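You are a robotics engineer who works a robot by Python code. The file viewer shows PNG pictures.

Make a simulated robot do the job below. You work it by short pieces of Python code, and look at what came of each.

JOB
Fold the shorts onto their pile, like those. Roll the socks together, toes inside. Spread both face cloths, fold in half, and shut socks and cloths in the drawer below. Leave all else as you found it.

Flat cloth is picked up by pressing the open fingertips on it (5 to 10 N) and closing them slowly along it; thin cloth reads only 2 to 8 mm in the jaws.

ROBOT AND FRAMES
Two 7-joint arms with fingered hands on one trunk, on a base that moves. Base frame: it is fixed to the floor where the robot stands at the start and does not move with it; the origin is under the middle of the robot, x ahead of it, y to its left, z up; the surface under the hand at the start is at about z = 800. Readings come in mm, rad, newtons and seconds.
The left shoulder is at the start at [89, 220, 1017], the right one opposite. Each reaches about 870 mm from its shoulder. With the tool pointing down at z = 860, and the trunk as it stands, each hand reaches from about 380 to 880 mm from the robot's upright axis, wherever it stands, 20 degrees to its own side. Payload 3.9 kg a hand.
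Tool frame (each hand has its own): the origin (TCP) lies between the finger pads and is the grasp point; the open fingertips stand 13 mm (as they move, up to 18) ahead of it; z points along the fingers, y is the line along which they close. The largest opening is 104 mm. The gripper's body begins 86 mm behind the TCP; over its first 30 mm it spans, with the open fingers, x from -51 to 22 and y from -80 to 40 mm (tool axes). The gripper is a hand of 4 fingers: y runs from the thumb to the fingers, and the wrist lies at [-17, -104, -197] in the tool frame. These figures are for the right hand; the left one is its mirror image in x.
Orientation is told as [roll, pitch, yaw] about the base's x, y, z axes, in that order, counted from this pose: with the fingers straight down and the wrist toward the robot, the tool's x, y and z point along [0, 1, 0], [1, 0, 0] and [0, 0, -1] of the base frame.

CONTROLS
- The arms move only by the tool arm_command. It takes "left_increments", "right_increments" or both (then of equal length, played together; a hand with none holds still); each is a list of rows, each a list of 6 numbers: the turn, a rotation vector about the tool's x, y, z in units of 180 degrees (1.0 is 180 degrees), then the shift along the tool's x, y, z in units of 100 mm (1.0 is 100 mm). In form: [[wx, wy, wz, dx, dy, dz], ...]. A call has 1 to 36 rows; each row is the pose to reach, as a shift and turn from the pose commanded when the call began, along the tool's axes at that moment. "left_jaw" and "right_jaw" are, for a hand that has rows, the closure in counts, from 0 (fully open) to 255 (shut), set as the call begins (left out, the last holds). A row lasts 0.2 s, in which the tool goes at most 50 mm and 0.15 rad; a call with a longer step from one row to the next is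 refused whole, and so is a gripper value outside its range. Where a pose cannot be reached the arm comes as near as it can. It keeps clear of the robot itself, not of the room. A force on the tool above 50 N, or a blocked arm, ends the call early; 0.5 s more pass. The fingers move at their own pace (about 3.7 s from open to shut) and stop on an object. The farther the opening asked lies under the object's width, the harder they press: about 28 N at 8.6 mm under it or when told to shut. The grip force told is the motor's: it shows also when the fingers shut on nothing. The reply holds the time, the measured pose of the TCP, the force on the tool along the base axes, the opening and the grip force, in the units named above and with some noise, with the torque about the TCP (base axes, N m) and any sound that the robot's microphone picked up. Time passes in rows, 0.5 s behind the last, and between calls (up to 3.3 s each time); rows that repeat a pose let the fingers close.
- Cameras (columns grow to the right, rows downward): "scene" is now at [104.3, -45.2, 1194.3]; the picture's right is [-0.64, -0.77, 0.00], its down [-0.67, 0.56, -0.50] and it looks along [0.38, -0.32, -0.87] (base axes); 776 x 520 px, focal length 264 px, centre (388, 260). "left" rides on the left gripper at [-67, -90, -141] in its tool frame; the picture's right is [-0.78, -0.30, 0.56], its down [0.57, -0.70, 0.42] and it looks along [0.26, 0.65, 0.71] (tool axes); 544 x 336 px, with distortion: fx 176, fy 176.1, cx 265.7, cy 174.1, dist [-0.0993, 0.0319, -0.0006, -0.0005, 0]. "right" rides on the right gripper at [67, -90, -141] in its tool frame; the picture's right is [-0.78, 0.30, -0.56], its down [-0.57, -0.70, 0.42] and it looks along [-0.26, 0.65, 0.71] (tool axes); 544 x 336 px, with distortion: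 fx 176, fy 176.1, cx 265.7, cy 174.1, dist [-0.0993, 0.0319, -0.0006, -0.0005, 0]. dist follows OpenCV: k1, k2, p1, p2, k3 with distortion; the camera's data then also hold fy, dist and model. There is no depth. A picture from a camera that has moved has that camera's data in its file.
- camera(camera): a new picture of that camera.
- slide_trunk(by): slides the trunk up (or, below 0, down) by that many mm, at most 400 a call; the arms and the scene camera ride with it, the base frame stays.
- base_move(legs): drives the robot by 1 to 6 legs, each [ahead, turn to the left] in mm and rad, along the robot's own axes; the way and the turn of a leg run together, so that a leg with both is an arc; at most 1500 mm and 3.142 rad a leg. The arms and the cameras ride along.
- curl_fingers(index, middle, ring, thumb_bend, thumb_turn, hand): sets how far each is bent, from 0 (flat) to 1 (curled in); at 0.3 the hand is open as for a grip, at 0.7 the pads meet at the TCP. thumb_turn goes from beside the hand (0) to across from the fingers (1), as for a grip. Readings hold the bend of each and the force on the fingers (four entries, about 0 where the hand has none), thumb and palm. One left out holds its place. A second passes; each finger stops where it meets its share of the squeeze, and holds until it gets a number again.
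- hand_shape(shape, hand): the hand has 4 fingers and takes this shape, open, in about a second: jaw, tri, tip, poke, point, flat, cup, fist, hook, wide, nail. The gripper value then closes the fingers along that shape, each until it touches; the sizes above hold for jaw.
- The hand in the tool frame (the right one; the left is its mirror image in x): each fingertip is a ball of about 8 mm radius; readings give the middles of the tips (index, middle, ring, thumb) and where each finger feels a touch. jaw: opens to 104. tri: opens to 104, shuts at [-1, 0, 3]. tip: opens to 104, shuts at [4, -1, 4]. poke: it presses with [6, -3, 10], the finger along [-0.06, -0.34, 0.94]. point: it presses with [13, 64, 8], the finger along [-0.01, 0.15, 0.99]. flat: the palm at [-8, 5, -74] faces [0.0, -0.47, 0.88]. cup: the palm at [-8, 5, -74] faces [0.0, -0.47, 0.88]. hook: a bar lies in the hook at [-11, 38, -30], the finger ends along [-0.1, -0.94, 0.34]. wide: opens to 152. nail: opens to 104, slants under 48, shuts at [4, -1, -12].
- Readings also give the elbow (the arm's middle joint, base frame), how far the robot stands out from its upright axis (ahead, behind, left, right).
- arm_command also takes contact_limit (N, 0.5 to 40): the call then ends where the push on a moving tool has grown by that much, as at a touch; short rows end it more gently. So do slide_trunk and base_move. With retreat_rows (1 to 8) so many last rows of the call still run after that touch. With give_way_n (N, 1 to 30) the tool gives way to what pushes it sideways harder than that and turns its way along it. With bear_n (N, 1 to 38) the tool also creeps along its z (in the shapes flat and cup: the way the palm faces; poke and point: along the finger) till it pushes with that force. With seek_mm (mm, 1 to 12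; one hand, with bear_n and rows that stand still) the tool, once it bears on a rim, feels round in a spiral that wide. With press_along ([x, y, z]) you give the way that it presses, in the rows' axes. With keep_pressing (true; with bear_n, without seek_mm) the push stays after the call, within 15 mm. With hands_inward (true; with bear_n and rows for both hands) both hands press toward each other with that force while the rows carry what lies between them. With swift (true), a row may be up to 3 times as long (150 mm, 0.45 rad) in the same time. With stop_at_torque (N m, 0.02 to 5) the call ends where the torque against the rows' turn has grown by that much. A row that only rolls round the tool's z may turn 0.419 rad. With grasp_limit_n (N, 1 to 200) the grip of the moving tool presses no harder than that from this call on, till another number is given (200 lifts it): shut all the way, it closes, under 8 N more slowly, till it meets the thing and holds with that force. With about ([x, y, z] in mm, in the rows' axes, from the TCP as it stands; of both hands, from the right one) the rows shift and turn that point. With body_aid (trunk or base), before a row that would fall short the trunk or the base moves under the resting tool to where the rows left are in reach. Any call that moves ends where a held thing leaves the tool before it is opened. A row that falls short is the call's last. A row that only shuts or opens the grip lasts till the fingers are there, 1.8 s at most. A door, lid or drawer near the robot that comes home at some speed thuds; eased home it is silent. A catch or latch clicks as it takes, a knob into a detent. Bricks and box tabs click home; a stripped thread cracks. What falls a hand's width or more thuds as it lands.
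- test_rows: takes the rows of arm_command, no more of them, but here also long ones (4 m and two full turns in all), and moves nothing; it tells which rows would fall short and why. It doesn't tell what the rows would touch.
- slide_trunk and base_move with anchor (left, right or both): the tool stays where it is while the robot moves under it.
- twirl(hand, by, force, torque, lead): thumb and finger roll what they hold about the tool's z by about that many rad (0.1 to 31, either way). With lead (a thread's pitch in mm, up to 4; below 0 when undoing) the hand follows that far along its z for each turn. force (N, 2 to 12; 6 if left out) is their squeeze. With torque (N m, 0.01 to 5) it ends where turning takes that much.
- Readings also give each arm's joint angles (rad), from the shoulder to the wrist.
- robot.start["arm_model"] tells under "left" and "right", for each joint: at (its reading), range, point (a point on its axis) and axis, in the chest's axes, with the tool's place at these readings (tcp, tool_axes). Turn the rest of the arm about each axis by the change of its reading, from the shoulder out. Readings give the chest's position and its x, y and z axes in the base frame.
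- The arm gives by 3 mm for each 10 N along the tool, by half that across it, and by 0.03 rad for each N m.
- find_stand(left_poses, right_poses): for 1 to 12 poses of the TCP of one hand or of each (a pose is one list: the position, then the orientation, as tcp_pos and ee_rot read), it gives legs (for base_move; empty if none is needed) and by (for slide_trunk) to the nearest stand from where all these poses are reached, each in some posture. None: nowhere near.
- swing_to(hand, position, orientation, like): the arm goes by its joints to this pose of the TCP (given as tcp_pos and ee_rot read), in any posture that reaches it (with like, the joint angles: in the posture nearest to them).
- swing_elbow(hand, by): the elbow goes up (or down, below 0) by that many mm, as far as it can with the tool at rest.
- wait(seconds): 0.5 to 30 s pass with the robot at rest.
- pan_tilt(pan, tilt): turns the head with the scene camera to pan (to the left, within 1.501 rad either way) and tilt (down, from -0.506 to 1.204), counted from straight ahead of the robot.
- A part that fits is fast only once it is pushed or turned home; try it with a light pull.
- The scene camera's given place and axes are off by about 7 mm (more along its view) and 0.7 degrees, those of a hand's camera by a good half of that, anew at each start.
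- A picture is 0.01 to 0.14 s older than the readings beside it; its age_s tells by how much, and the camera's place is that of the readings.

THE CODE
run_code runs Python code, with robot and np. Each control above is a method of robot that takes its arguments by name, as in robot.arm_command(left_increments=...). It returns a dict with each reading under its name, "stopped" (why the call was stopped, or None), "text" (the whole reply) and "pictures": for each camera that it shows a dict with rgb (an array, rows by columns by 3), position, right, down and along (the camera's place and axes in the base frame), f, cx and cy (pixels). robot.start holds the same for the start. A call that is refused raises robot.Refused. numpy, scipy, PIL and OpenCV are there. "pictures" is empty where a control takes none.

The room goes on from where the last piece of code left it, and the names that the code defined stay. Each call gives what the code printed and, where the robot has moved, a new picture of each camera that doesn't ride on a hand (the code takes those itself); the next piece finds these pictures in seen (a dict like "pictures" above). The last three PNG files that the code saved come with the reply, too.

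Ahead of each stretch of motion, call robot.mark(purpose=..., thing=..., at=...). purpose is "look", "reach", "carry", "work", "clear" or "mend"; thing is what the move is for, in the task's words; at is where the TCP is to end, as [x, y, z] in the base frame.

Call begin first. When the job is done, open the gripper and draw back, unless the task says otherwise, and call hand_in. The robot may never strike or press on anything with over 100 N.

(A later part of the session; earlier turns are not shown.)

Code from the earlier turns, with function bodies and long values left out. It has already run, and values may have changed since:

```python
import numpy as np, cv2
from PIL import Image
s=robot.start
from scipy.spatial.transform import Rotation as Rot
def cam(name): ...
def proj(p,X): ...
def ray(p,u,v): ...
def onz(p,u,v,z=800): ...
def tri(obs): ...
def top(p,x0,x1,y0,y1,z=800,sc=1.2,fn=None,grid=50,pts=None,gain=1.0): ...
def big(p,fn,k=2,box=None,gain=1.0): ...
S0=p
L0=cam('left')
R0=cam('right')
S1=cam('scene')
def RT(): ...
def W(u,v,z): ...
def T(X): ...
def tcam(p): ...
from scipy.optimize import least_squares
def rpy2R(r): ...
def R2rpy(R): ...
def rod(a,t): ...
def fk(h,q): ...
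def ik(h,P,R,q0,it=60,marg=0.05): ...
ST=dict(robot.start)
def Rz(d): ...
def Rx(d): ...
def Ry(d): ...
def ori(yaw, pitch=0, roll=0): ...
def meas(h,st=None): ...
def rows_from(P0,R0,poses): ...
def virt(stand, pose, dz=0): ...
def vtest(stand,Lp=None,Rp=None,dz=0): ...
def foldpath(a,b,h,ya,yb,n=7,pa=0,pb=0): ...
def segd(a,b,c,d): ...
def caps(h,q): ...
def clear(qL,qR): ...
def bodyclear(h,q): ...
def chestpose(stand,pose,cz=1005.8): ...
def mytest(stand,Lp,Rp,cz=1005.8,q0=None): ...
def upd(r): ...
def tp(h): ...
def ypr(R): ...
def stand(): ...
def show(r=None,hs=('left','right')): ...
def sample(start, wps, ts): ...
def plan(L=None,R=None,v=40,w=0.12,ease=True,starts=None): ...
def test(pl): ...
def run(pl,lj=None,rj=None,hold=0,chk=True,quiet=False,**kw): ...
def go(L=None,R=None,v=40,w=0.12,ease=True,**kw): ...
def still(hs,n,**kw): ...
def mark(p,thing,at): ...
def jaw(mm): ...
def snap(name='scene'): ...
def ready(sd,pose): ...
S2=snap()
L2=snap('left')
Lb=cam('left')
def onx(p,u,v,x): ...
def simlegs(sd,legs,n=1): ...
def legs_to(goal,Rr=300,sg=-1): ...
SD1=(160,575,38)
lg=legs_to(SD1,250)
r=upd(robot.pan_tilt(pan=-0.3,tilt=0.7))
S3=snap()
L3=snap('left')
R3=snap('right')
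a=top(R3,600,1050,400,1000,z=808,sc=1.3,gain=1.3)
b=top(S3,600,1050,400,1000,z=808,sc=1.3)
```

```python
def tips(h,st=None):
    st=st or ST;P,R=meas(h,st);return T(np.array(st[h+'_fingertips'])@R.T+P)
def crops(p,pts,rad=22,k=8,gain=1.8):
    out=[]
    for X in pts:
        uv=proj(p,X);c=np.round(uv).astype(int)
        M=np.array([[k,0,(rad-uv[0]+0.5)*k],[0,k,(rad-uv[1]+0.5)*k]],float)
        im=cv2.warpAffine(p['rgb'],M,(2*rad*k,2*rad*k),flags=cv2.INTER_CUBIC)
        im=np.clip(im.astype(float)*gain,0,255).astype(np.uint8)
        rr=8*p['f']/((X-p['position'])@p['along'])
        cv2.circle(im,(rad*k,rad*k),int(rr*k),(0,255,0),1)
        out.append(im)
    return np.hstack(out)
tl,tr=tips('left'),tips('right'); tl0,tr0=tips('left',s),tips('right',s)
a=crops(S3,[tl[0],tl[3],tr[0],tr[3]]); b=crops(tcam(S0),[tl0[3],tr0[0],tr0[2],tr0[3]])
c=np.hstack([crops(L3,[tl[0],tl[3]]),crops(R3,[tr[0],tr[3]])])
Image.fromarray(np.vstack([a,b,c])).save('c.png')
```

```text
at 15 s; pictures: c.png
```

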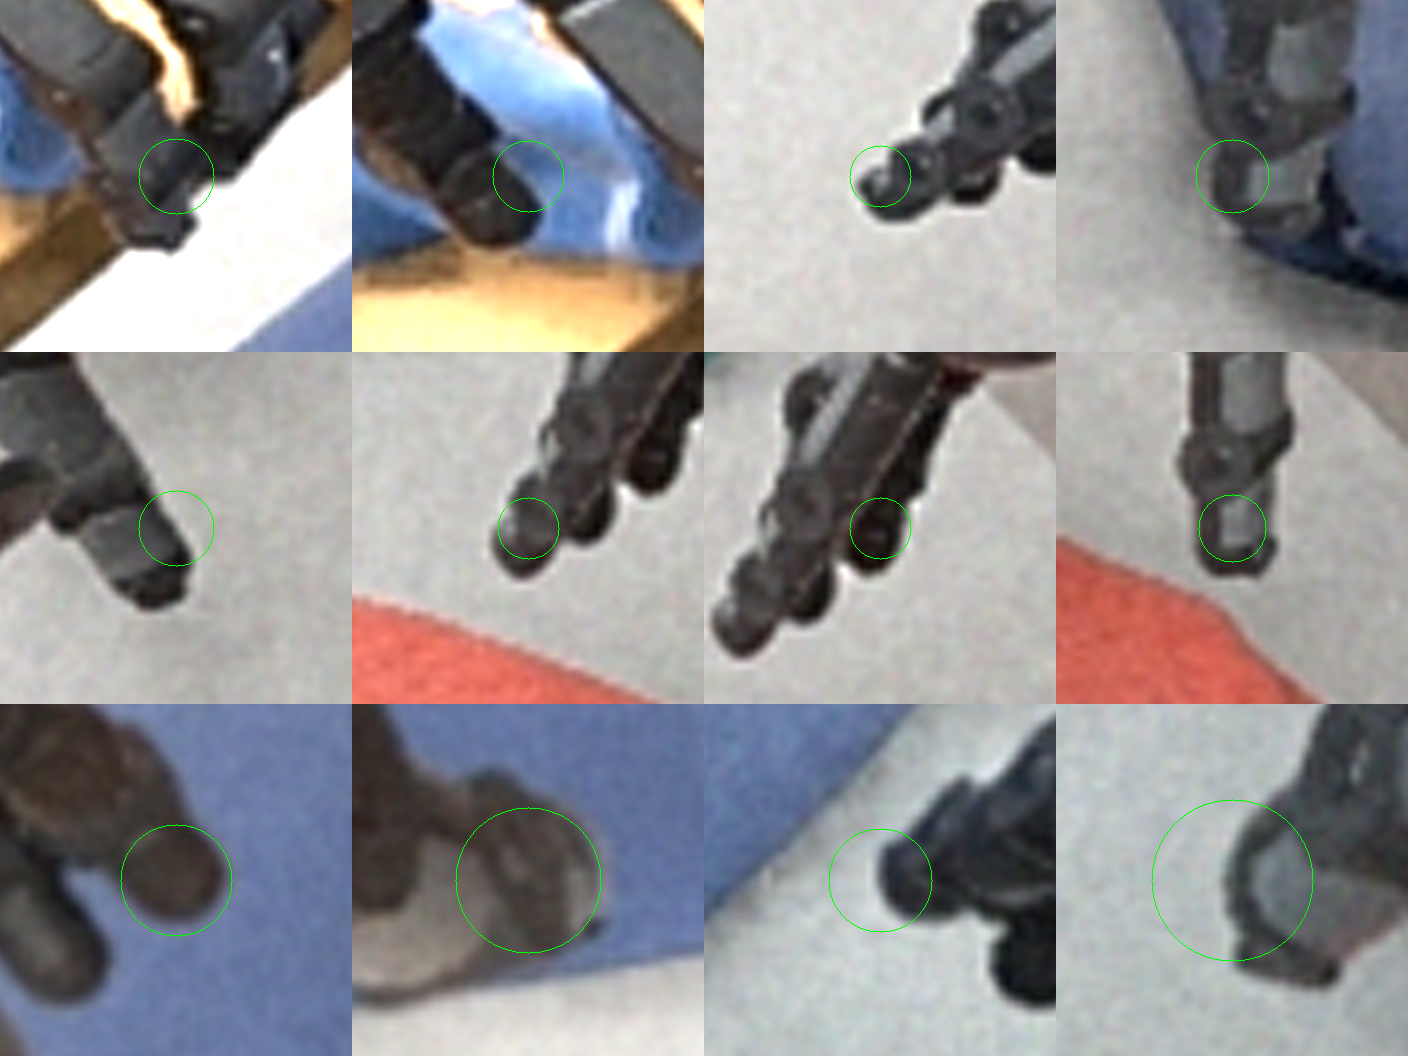

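```python
IM={'S0':('scene',tcam(S0),0),'S2':('scene',S2,0),'S1':('scene',tcam(S1),0),'S3':('scene',S3,1),'L0':('left',tcam(L0),0),'L2':('left',L2,0),'L3':('left',L3,1),'R0':('right',tcam(R0),0),'R3':('right',R3,1)}
h2=lambda x,y:(x/2-0.25,y/2-0.25)
OBS={'hemL':(804,[('S3',221,315),('L3',*h2(639,502)),('S1',*h2(474,350))]),
'hemR':(804,[('S3',584,454),('L3',*h2(524,122)),('S2',368,245),('L2',*h2(709,616))]),
'hemLi':(803,[('S3',346,364),('L3',*h2(564,245)),('S1',*h2(564,401))]),
'hemRi':(803,[('S3',385,378),('L3',*h2(552,210)),('S1',*h2(593,417))]),
'waistR':(815,[('S3',505,237),('R3',*h2(581,268)),('S1',*h2(861,337))]),
'waistL':(815,[('S3',375,211),('R3',*h2(460,40)),('S1',*h2(714,288))]),
'crotch':(802,[('S3',402,293),('R3',*h2(214,76)),('S1',*h2(671,368))]),
'tcL':(800,[('S3',168,336),('L3',*h2(792,576)),('S1',*h2(422,358))]),
'tcR':(800,[('S0',*h2(1135,350)),('L2',*h2(439,148))]),
'cuff2f':(804,[('S0',*h2(665,274)),('R0',*h2(430,145)),('S1',*h2(1260,597))]),
'cuff2n':(804,[('S0',*h2(682,315)),('R0',*h2(367,150)),('S1',*h2(1250,647))]),
'toe2a':(806,[('S0',*h2(1005,347)),('R0',*h2(465,601))]),
'toe2b':(806,[('S0',*h2(1022,323)),('R0',*h2(530,606))]),
'toe1a':(806,[('S0',*h2(663,425)),('R0',*h2(85,93)),('S1',*h2(1146,726))]),
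'toe1b':(806,[('S0',*h2(689,395)),('R0',*h2(80,36)),('S1',*h2(1199,724))]),
'cuff1n':(804,[('S2',438,245),('L2',*h2(436,573)),('S3',673,405)]),
}
TIP=[('S3',tl[0],(-3,4.5)),('S3',tl[3],(-3.5,4)),('S3',tr[0],(1.2,2)),('S3',tr[3],(4,2.4)),('S0',tl0[3],(-3,5)),('S0',tr0[0],(-.6,2.2)),('S0',tr0[2],(-.9,1.9)),('S0',tr0[3],(.4,1.8)),
('L3',tl[0],(-.5,-1.2)),('L3',tl[3],(0,0)),('R3',tr[0],(5.6,-1)),('R3',tr[3],(6.5,1))]
def corr(p,c):
    B=np.stack([p['right'],p['down'],p['along']],1); q=dict(p)
    q['position']=p['position']+B@c[:3]; B2=B@Rot.from_rotvec(c[3:6]/1000).as_matrix()
    q['right'],q['down'],q['along']=B2.T; return q
names=list(OBS);ci={'scene':0,'left':6,'right':12}
def resid(x):
    C={k:corr(p,x[ci[c]:ci[c]+6]) for k,(c,p,_) in IM.items()}
    res=[]
    for i,n in enumerate(names):
        X=x[22+3*i:25+3*i]; res.append((X[2]-OBS[n][0]-x[21])/(6 if OBS[n][0]>810 else 2))
        for k,u,v in OBS[n][1]:
            Y=X if IM[k][2]==1 else Rz(x[20]/10)@(X-[600,500,0])+[600+x[18],500+x[19],0]
            res+=list((proj(C[k],Y)-[u,v])/1.0)
    for k,X,d in TIP: res+=list((proj(C[k],X)-proj(IM[k][1],X)-d)/1.3)
    res+=list(x[0:6]/[5,5,8,9,9,9])+list(x[6:18]/([4,4,4,7,7,7]*2))+[x[18]/6,x[19]/6,x[20]/4,x[21]/4]
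    return np.array(res)
x0=np.r_[np.zeros(22),np.concatenate([onz(IM[OBS[n][1][0][0]][1],*OBS[n][1][0][1:],OBS[n][0]) for n in names])]
f=least_squares(resid,x0,loss='soft_l1');x=f.x
print(x[:6],x[6:12],x[12:18],x[18:22],np.sqrt(np.mean(f.fun**2)))
for i,n in enumerate(names): print(n,x[22+3*i:25+3*i])
CORR={c:x[i:i+6].copy() for c,i in ci.items()}
def snap(name='scene'): return corr(tcam(cam(name)),CORR[name])
S3c=corr(S3,CORR['scene']);top(S3c,400,1050,300,1150,z=804,sc=1.6,fn='t1.png');
```

```text
[-1.6 -1.1  5.9 10.3  4.   4.2] [-0.   0.1  2.3 -6.8  3.2 -3.1] [-5.9  0.4  2.5 -3.2 -0.7 -1.4] [-1.  -2.9  2.   1.2] 3.2657074388482825
hemL [ 476.5 1065.   805.8]
hemR [472.3 437.6 805.3]
hemLi [473.2 787.9 804.5]
hemRi [473.9 717.6 804.7]
waistR [944.2 555.  812.9]
waistL [948.9 937.1 817.9]
crotch [660.8 751.5 802. ]
tcL [ 407.2 1122.8  800.6]
tcR [ 390.  -509.1  801.6]
cuff2f [681.2 -77.8 805.4]
cuff2n [606.4 -77.  805.4]
toe2a [ 441.6 -381.7  806.3]
toe2b [ 465.6 -417.8  806.7]
toe1a [464.  -20.8 804.1]
toe1b [463.  -42.2 838.4]
cuff1n [589.2 305.1 805.7]
at 15 s; pictures: t1.png
```

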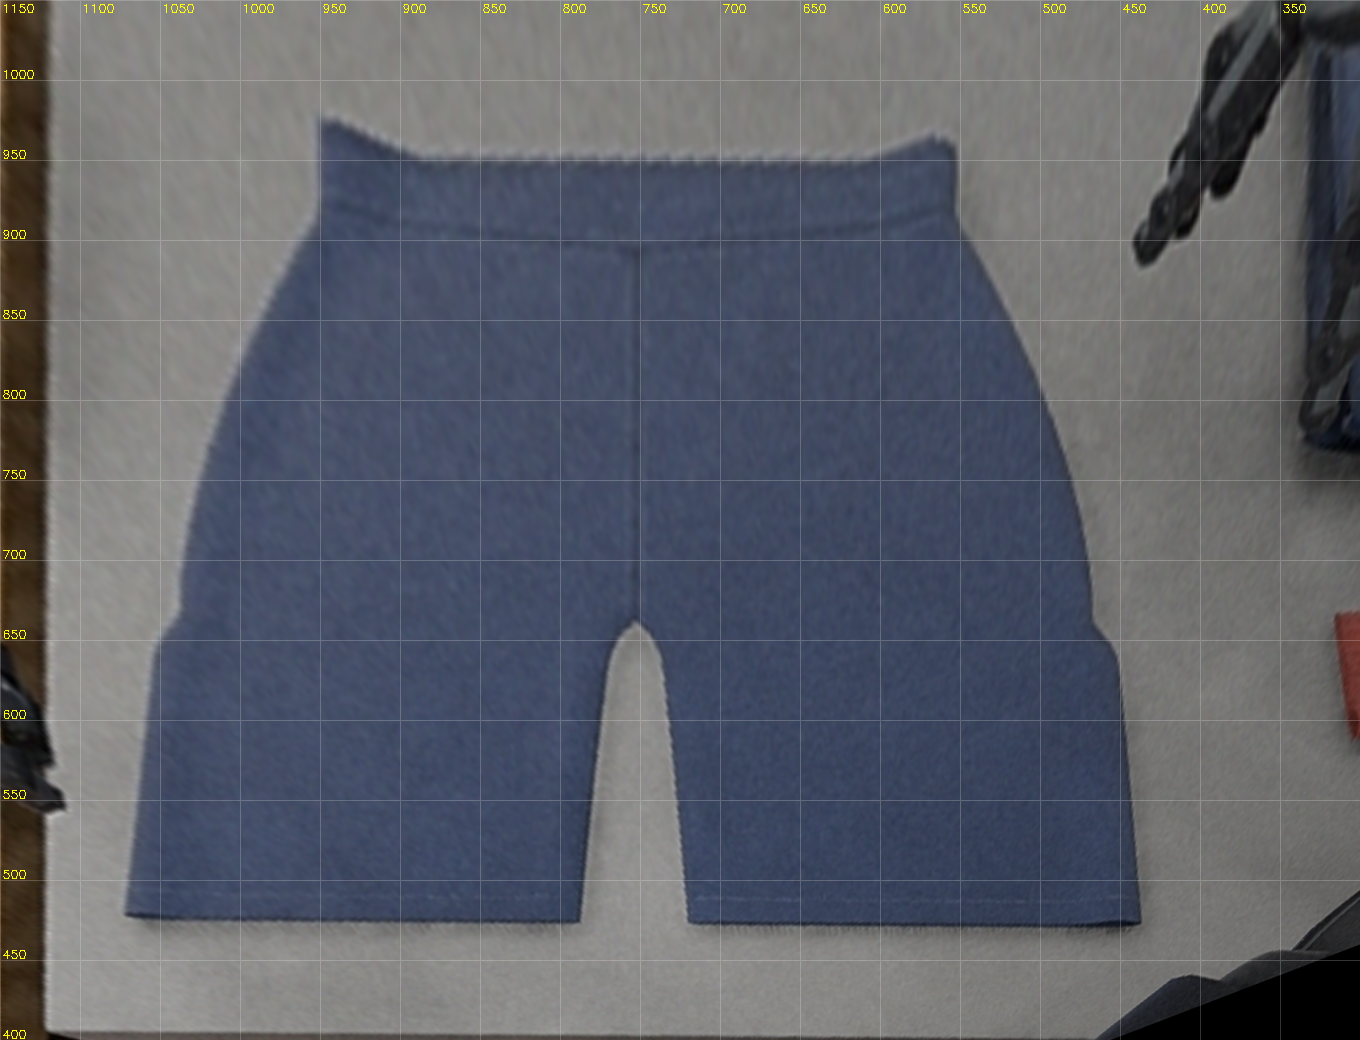

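```python
gL=np.array([503,1047,816.]);gR=np.array([905,928,816.]);oL=ori(-82);oR=ori(68)
Lp=[(gL+[0,0,30],oL)]+foldpath(gL,[503,462,828],270,-82,-82,n=9,pb=-15)
Rp=[(gR+[0,0,30],oR)]+foldpath(gR,[905,580,828],165,68,68,n=9,pb=30)
print(test({'left':Lp,'right':Rp}))
pl=plan(L=[([495,1040,890],ori(-81)),(gL+[0,0,28],oL)],R=[([870,840,880],ori(62)),(gR+[0,0,28],oR)])
print(test(pl))
mark('reach','shorts',gR)
r=run(pl,lj=jaw(60),rj=jaw(60))
L4=snap('left');R4=snap('right');big(L4,'l.png',gain=1.3);big(R4,'r.png',gain=1.5)
print(ST['left_fingertips'],ST['right_fingertips'],ST['chest position'])
```

```text
every row is in reach
every row is in reach
t 18.5 stopped: None | left joints allow a turn about the tool's z of: [1.745, -4.014] right joints allow a turn about the tool's z of: [1.222, 0.0]
  left [ 502.7 1047.4  844. ] ypr [-82.2  -0.   -0.2] F [-0.1 -0.1 -0.2] open 61.5 grip 0.1 ff [0.1, 0.1, 0.0, 0.0, 0.0, 0.1]
  right [905.4 927.9 844.8] ypr [67.8 -0.1 -0.1] F [-0.2  0.2  0.1] open 60.9 grip 0.1 ff [0.0, 0.0, 0.0, 0.1, 0.0, 0.0]
[[-9.9, 37.8, 3.3], [11.1, 38.7, 4.5], [33.0, 39.0, 0.4], [-0.2, -38.7, 3.3]] [[10.5, 38.1, 3.8], [-11.6, 37.7, 3.5], [-33.0, 38.3, 0.3], [-0.2, -38.7, 3.2]] [336.8, 486.1, 1002.7]
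at 19 s; pictures: scene, l.png, r.png
```

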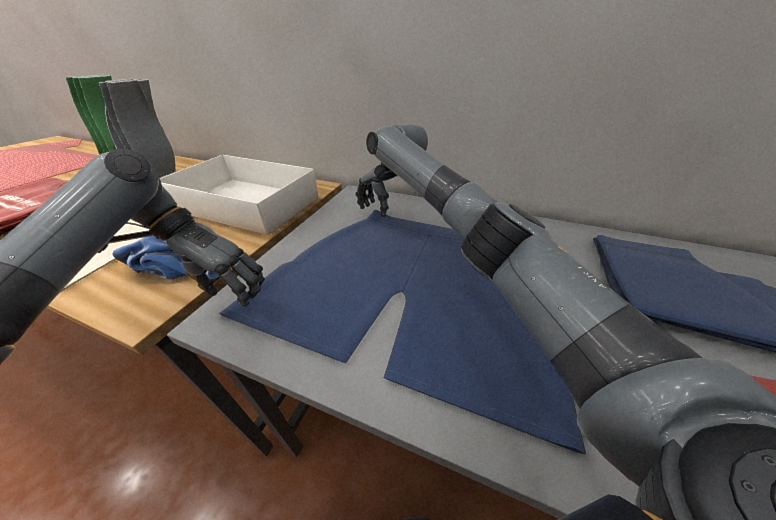

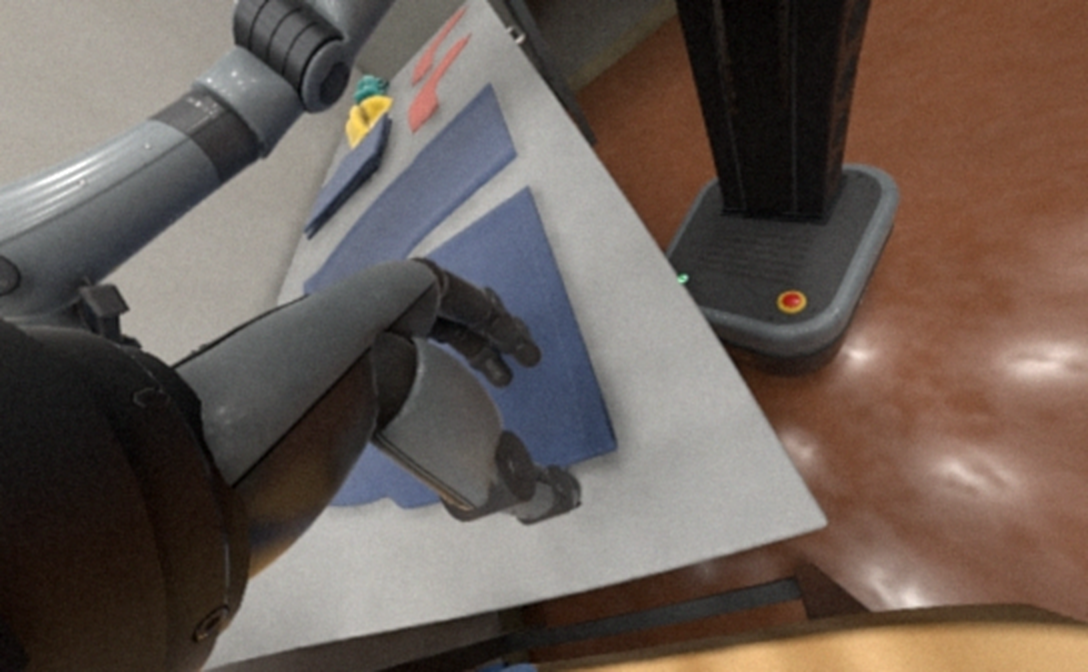

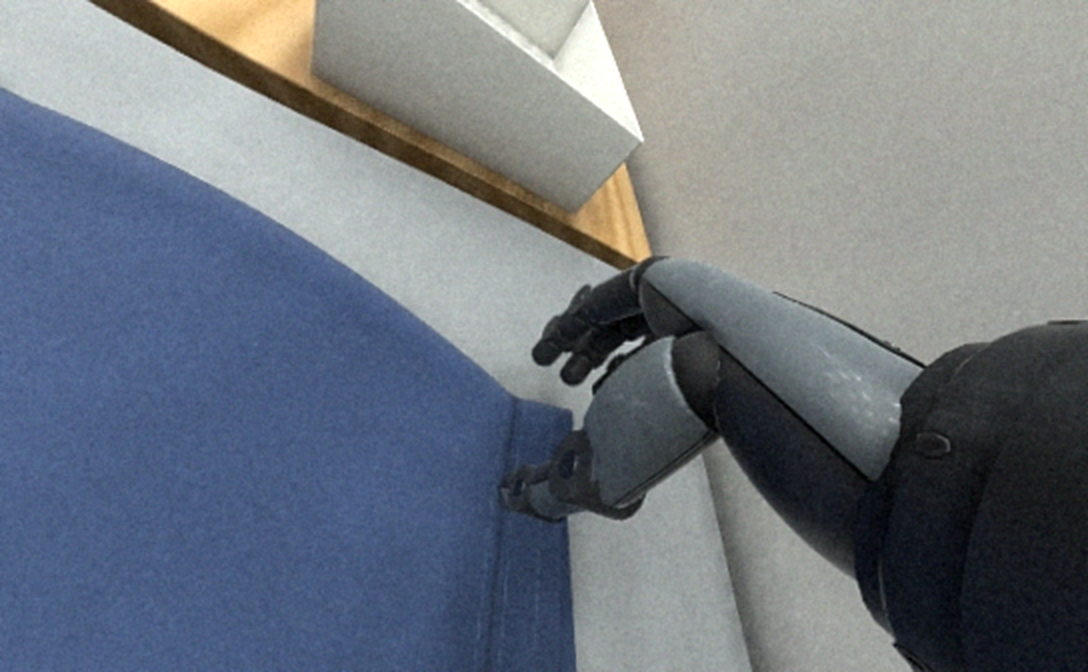

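```python
a=top(L4,420,620,950,1150,z=805,sc=3.5,pts=tips('left'),gain=1.3);b=top(R4,800,1000,830,1030,z=810,sc=3.5,pts=tips('right'),gain=1.4)
Image.fromarray(np.hstack([a,b])).save('t1.png')
print(tri([(R4,*h2(572,411)),(S3c,375,211)]),tri([(R4,*h2(515,398)),(S3c,368,220)]))
```

```text
(array([951. , 943.4, 815.3]), [4.388373801008792, 4.388373801008709]) (array([915.7, 950.8, 801.4]), [3.316797073774611, 3.3167970737745356])
at 19 s; pictures: t1.png
```

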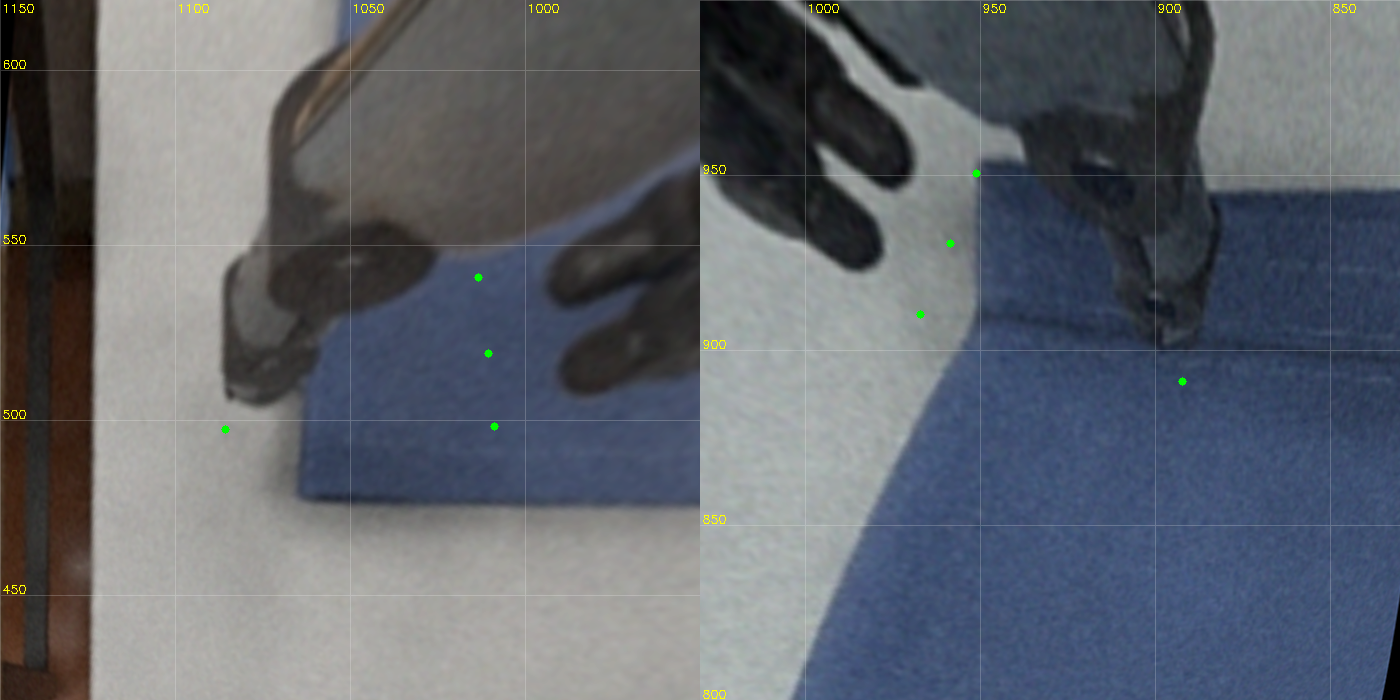

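```python
gR=np.array([911,931,816.])
r=go(L=[([503,1047,821],oL)],R=[([911,931,821],oR)],v=12)
r=still(('left','right'),5,bear_n=7)
L5=snap('left');R5=snap('right')
Image.fromarray(np.hstack([cv2.resize(np.clip(L5['rgb'][120:320,180:380]*1.4,0,255).astype(np.uint8),None,fx=3.5,fy=3.5,interpolation=cv2.INTER_CUBIC),cv2.resize(np.clip(R5['rgb'][120:320,180:380]*1.6,0,255).astype(np.uint8),None,fx=3.5,fy=3.5,interpolation=cv2.INTER_CUBIC)])).save('h.png')
```

```text
t 20.1 stopped: None | left joints allow a turn about the tool's z of: [1.92, -4.014] right joints allow a turn about the tool's z of: [1.222, 0.0]
  left [ 503.2 1047.1  821.1] ypr [-81.7  -0.    0.3] F [-0.2 -0.4  0.1] open 61.5 grip 0.1 ff [0.0, 0.0, 0.0, 0.0, 0.0, 0.1]
  right [909.6 930.9 820.1] ypr [68.2  0.3  0.2] F [ 0.1 -0.1  0.1] open 60.9 grip 0.0 ff [0.0, 0.1, 0.0, 0.0, 0.1, 0.0]
t 21.6 stopped: None | left joints allow a turn about the tool's z of: [1.92, -4.014] right joints allow a turn about the tool's z of: [1.222, 0.0]
  left [ 503.3 1046.5  814.2] ypr [-81.7   0.4   0.6] F [0.2 0.7 7. ] open 60.9 grip 0.1 ff [0.0, 0.0, 0.0, 0.0, 0.0, 0.0]
  right [908.5 930.4 811.7] ypr [68.2  0.2  0.1] F [0.  0.9 5.2] open 60.6 grip 0.0 ff [0.1, 0.1, 0.0, 0.1, 0.1, 0.0]
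at 22 s; pictures: scene, h.png
```

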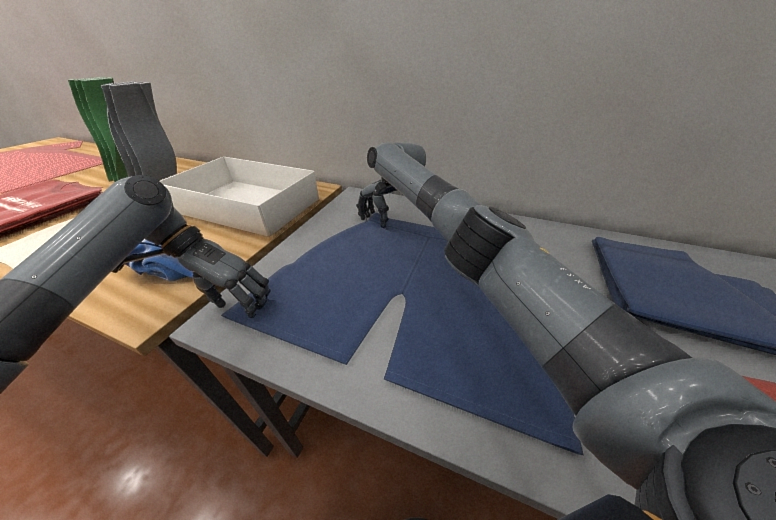

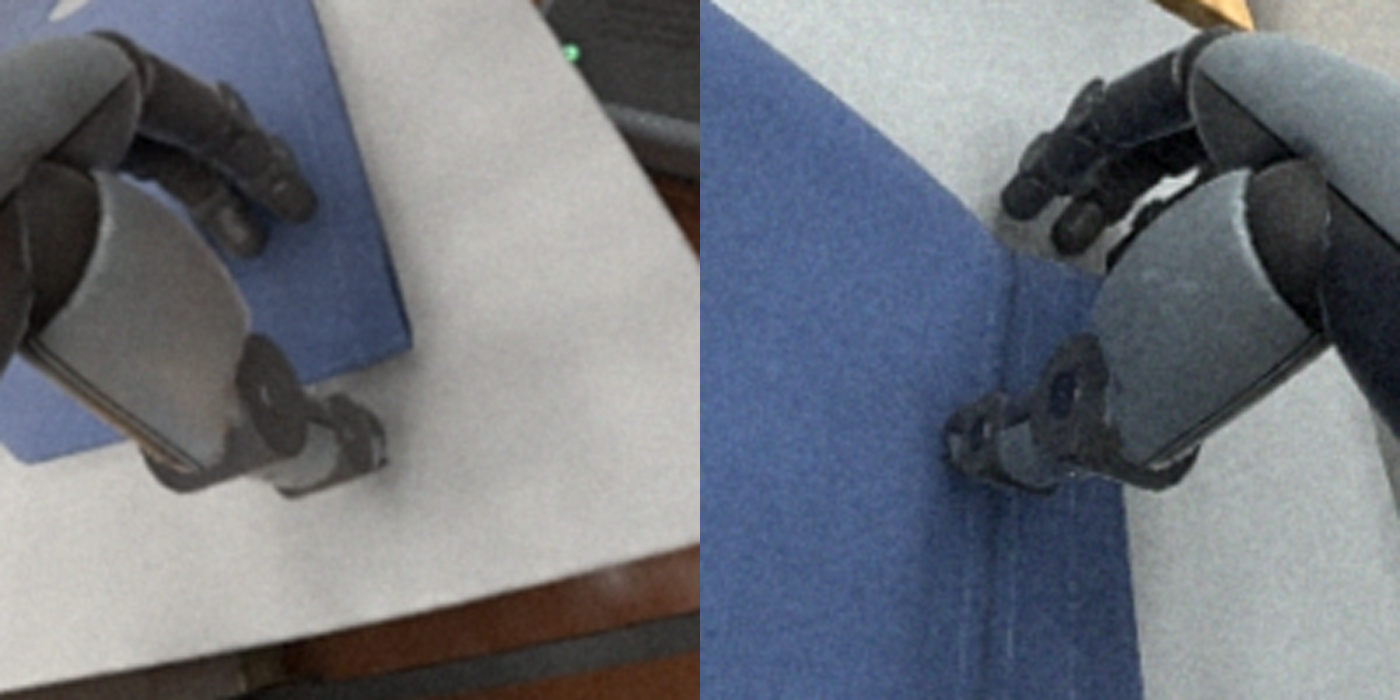

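```python
def hv(fn='h.png',hs=('left','right'),box=(150,90,400,336),k=2.8):
    ims=[];out={}
    for h in hs:
        p=snap(h);out[h]=p;im=p['rgb'][box[1]:box[3],box[0]:box[2]].astype(float)
        ims.append(cv2.resize(np.clip(im*(1.4 if h=='left' else 1.6),0,255).astype(np.uint8),None,fx=k,fy=k,interpolation=cv2.INTER_CUBIC))
    Image.fromarray(np.hstack(ims)).save(fn);return out
r=still(('left','right'),12,bear_n=7,left_jaw=255,right_jaw=255)
H=hv()
print(ST['left_fingertips'],ST['right_fingertips'])
```

```text
t 26.8 stopped: None | left joints allow a turn about the tool's z of: [1.92, -4.014] right joints allow a turn about the tool's z of: [1.222, 0.0]
  left [ 503.4 1045.4  816.2] ypr [-81.8  -0.    0.7] F [ 0.5 -1.5  6.8] open 0.0 grip 27.3 ff [0.0, 0.0, 0.0, 0.1, 0.0, 0.0]
  right [908.2 930.3 811.7] ypr [68.2  0.5  0.1] F [-2.4 -0.9  7.9] open 0.0 grip 28.1 ff [0.0, 0.0, 0.1, 0.0, 0.0, 0.0]
[[-6.9, 6.7, 5.4], [11.4, 7.8, 5.2], [29.0, -0.3, 0.4], [0.5, -8.3, 4.0]] [[7.1, 1.2, 3.2], [-11.9, 3.5, 3.7], [-28.5, -0.4, 0.1], [0.5, -15.1, 3.5]]
at 27 s; pictures: scene, h.png
```

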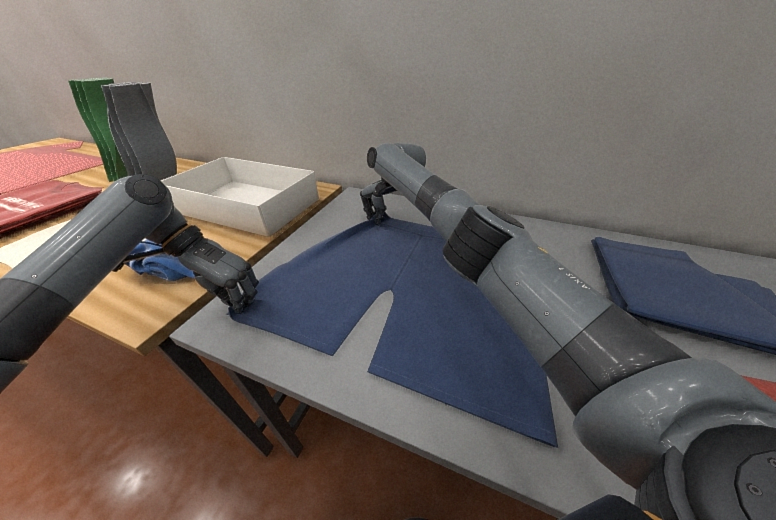

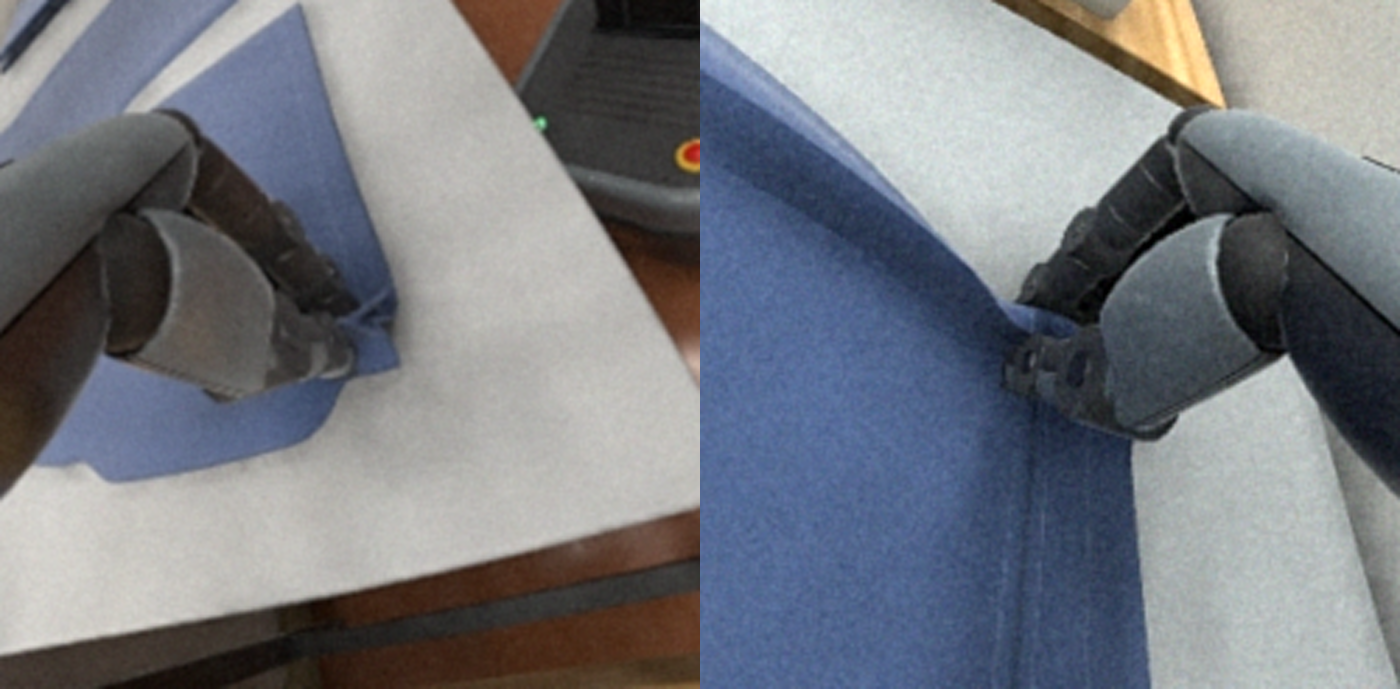

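```python
mark('work','shorts',[503,500,830])
r=go(L=[([503,1040,870],oL)],R=[([909,925,855],oR)],v=20)
H=hv(); S=snap(); top(S,400,1050,300,1150,z=804,sc=1.4,fn='t1.png');
```

```text
t 28.3 stopped: None | left joints allow a turn about the tool's z of: [1.745, -4.014] right joints allow a turn about the tool's z of: [1.222, 0.0]
  left [ 503.3 1041.6  865.7] ypr [-81.9  -0.3  -0.5] F [ 1.4 -1.2 -0.3] open 0.0 grip 28.4 ff [0.0, 0.1, 0.0, 0.0, 0.1, 0.0]
  right [910.5 925.3 849.4] ypr [68.2  0.4  0.3] F [-1.5  0.6 -0.1] open 0.0 grip 28.2 ff [0.0, 0.1, 0.0, 0.0, 0.1, 0.0]
at 29 s; pictures: scene, h.png, t1.png
```

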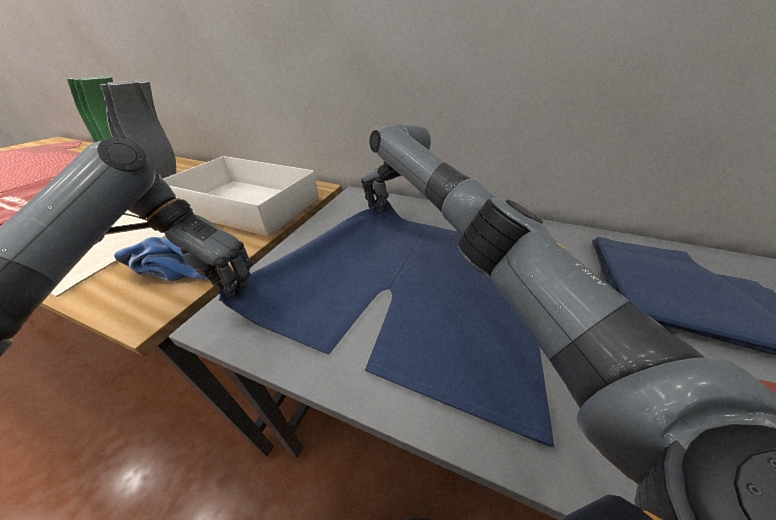

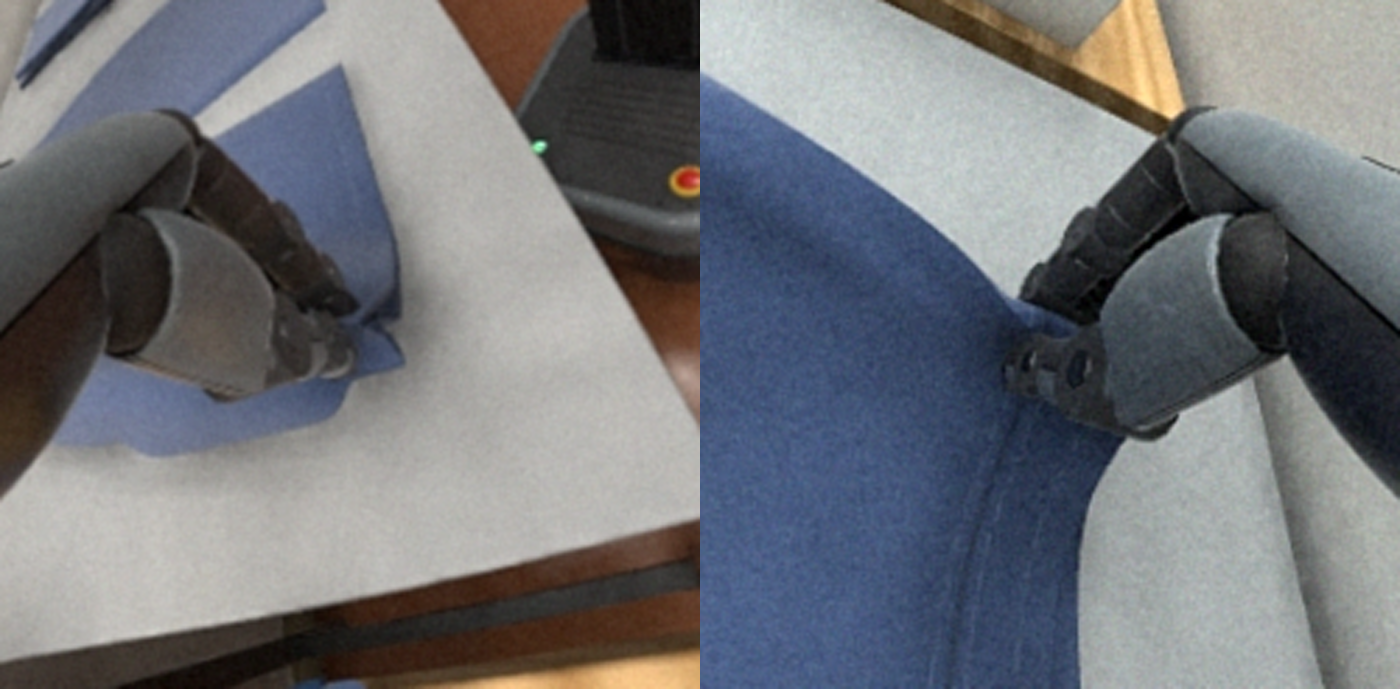

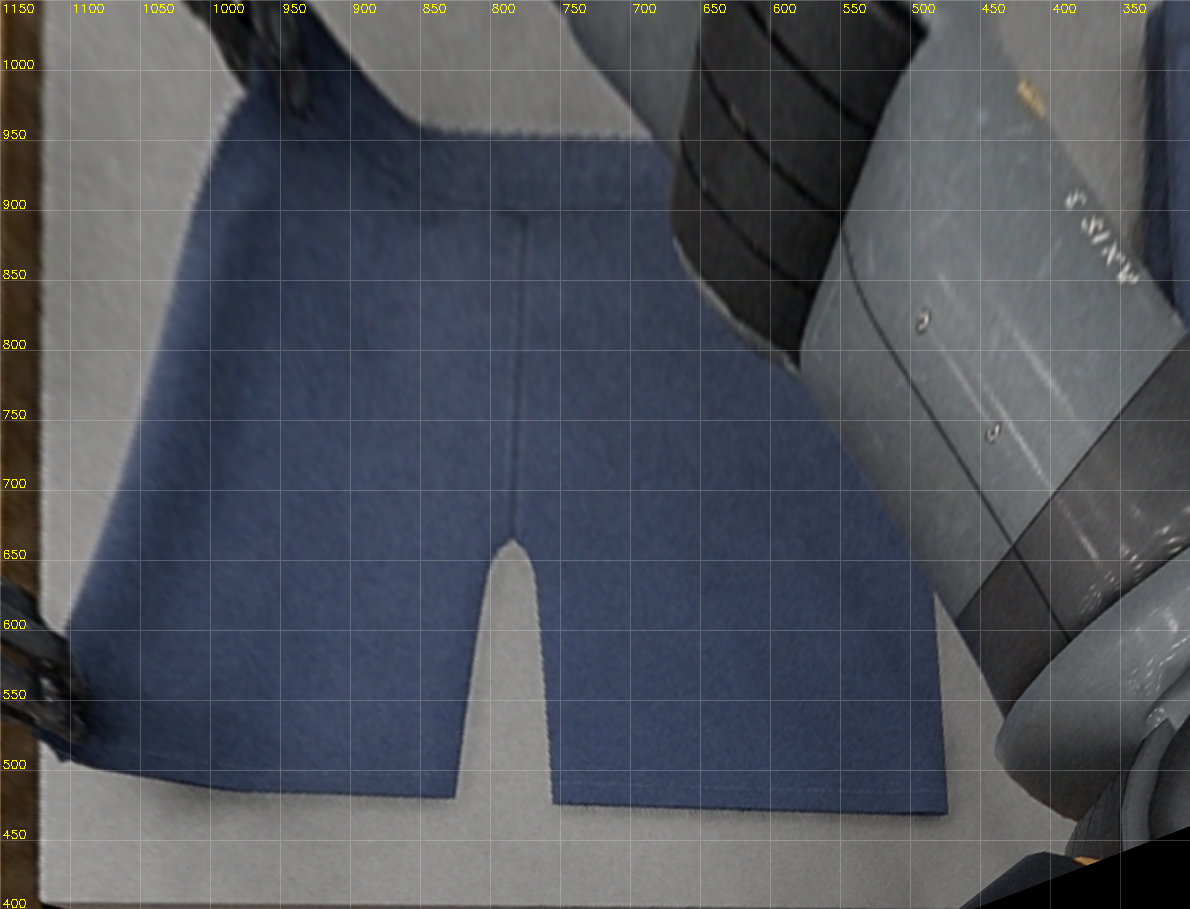

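```python
def arcpt(c,Rr,Hh,a,du): 
    a=np.radians(a); return np.array([c[0]+du*np.cos(a),c[1]+Rr*np.cos(a),c[2]+Hh*np.sin(a)])
angs=[30,50,70,90,110,130,148]
Lp=[(arcpt([493,789,818],256,240,a,10),ori(-82,-15*max(0,a-60)/120)) for a in angs]
Rp=[(arcpt([904,773,818],152,140,a,6),ori(68,30*max(0,a-30)/150)) for a in angs]
print(test({'left':Lp+[([483,533,828],ori(-82,-15))],'right':Rp+[([898,621,828],ori(68,30))]}))
r=go(L=Lp,R=Rp,v=30)
H=hv(); S=snap(); top(S,400,1050,300,1150,z=804,sc=1.4,fn='t1.png');
```

```text
every row is in reach
t 33.4 stopped: None | left joints allow a turn about the tool's z of: [1.222, -1.222] right joints allow a turn about the tool's z of: [3.142, -2.618]
  left [484.5 572.  946.3] ypr [-82.  -10.7   0.1] F [ 0.4  0.3 -0.1] open 0.0 grip 28.1 ff [0.0, 0.1, 0.0, 0.0, 0.1, 0.0]
  right [899.2 643.9 893.8] ypr [67.9 23.2  0. ] F [-1.2  0.5  0.4] open 0.0 grip 28.0 ff [0.0, 0.1, 0.0, 0.1, 0.1, 0.0]
at 34 s; pictures: scene, h.png, t1.png
```

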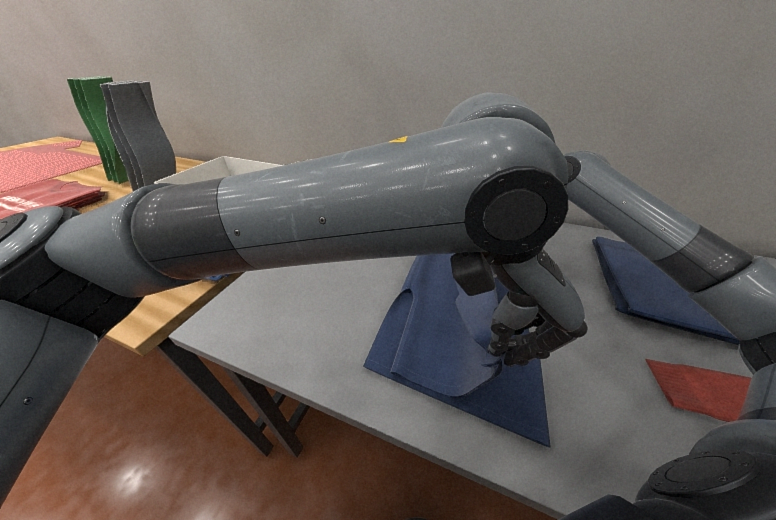

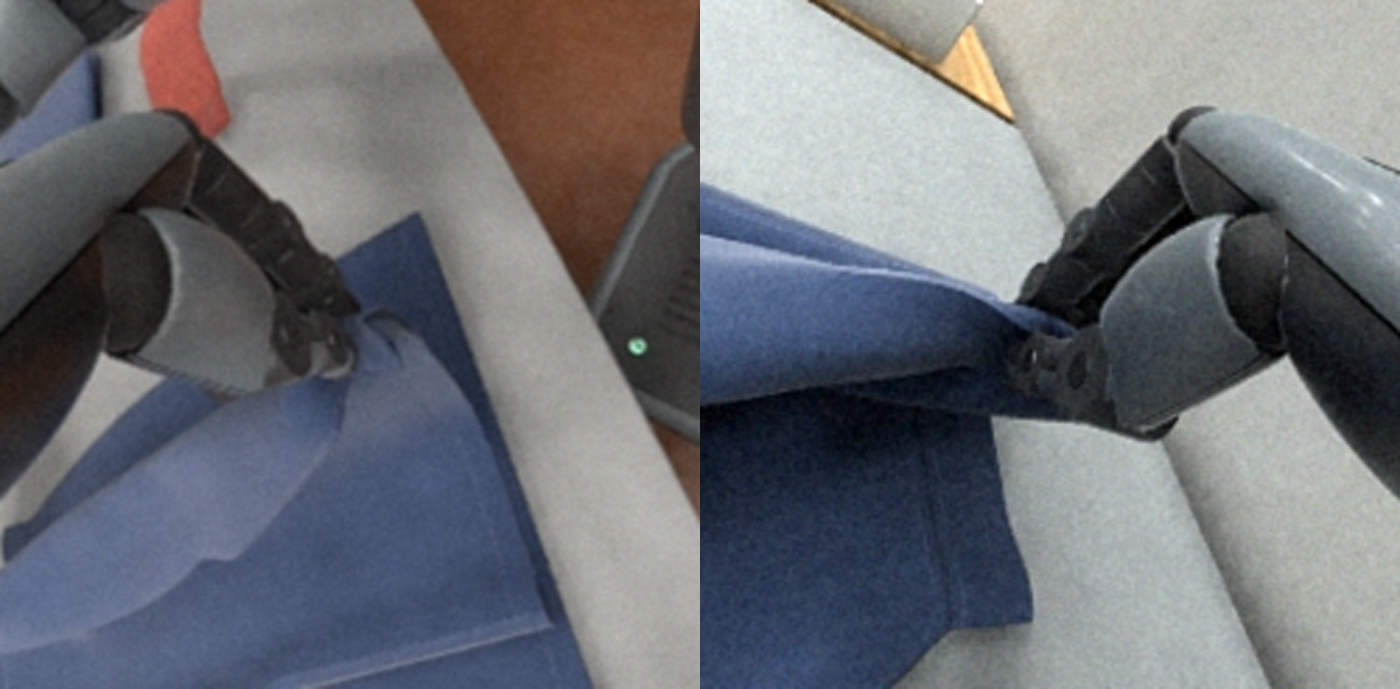

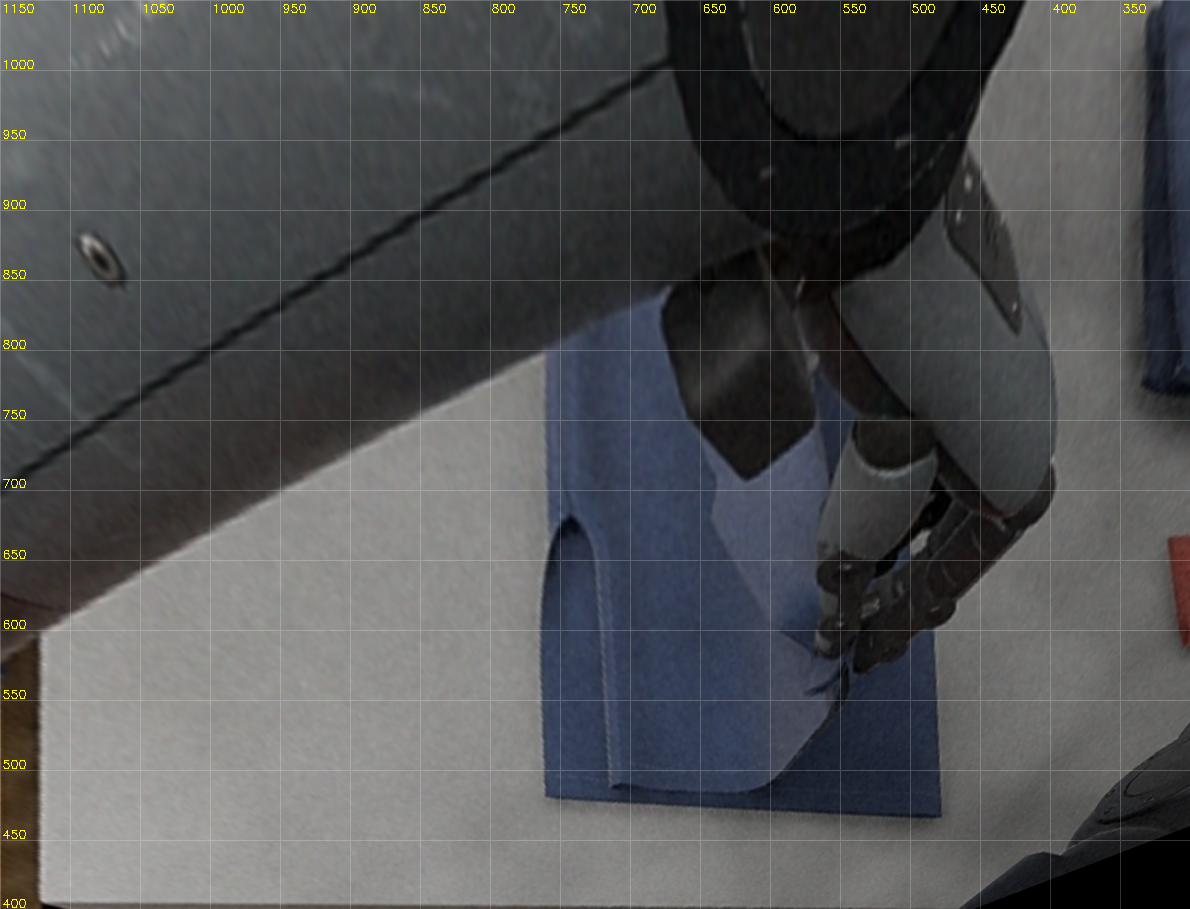

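```python
print('waistR',onz(H['right'],150+(1033-700)/2.8,90+622/2.8,812),'hemR',onz(H['left'],150+418/2.8,90+212/2.8,805))
mark('mend','shorts',[493,802,1062])
r=go(L=[([489,690,1020],ori(-82,-6)),([495,802,1062],ori(-82,0))],R=[([902,715,940],ori(68,18)),([905,783,960],ori(68,12))],v=35)
H=hv(); S=snap(); big(S,'s.png',k=3,box=(200,100,650,500),gain=1.4)
```

```text
waistR [942.2 572.3 812. ] hemR [460.8 478.3 805. ]
t 35.9 stopped: None | left joints allow a turn about the tool's z of: [1.047, -4.014] right joints allow a turn about the tool's z of: [2.443, -0.873]
  left [ 495.1  802.7 1062.1] ypr [-82.   -0.1  -0.2] F [ 0.4 -0.2 -0.4] open 0.0 grip 27.9 ff [0.1, 0.1, 0.0, 0.1, 0.1, 0.0]
  right [903.7 783.4 959.8] ypr [68.1 12.  -0.3] F [-0.7  0.1 -0.3] open 0.0 grip 28.6 ff [0.0, 0.1, 0.1, 0.1, 0.1, 0.0]
at 38 s; pictures: scene, h.png, s.png
```

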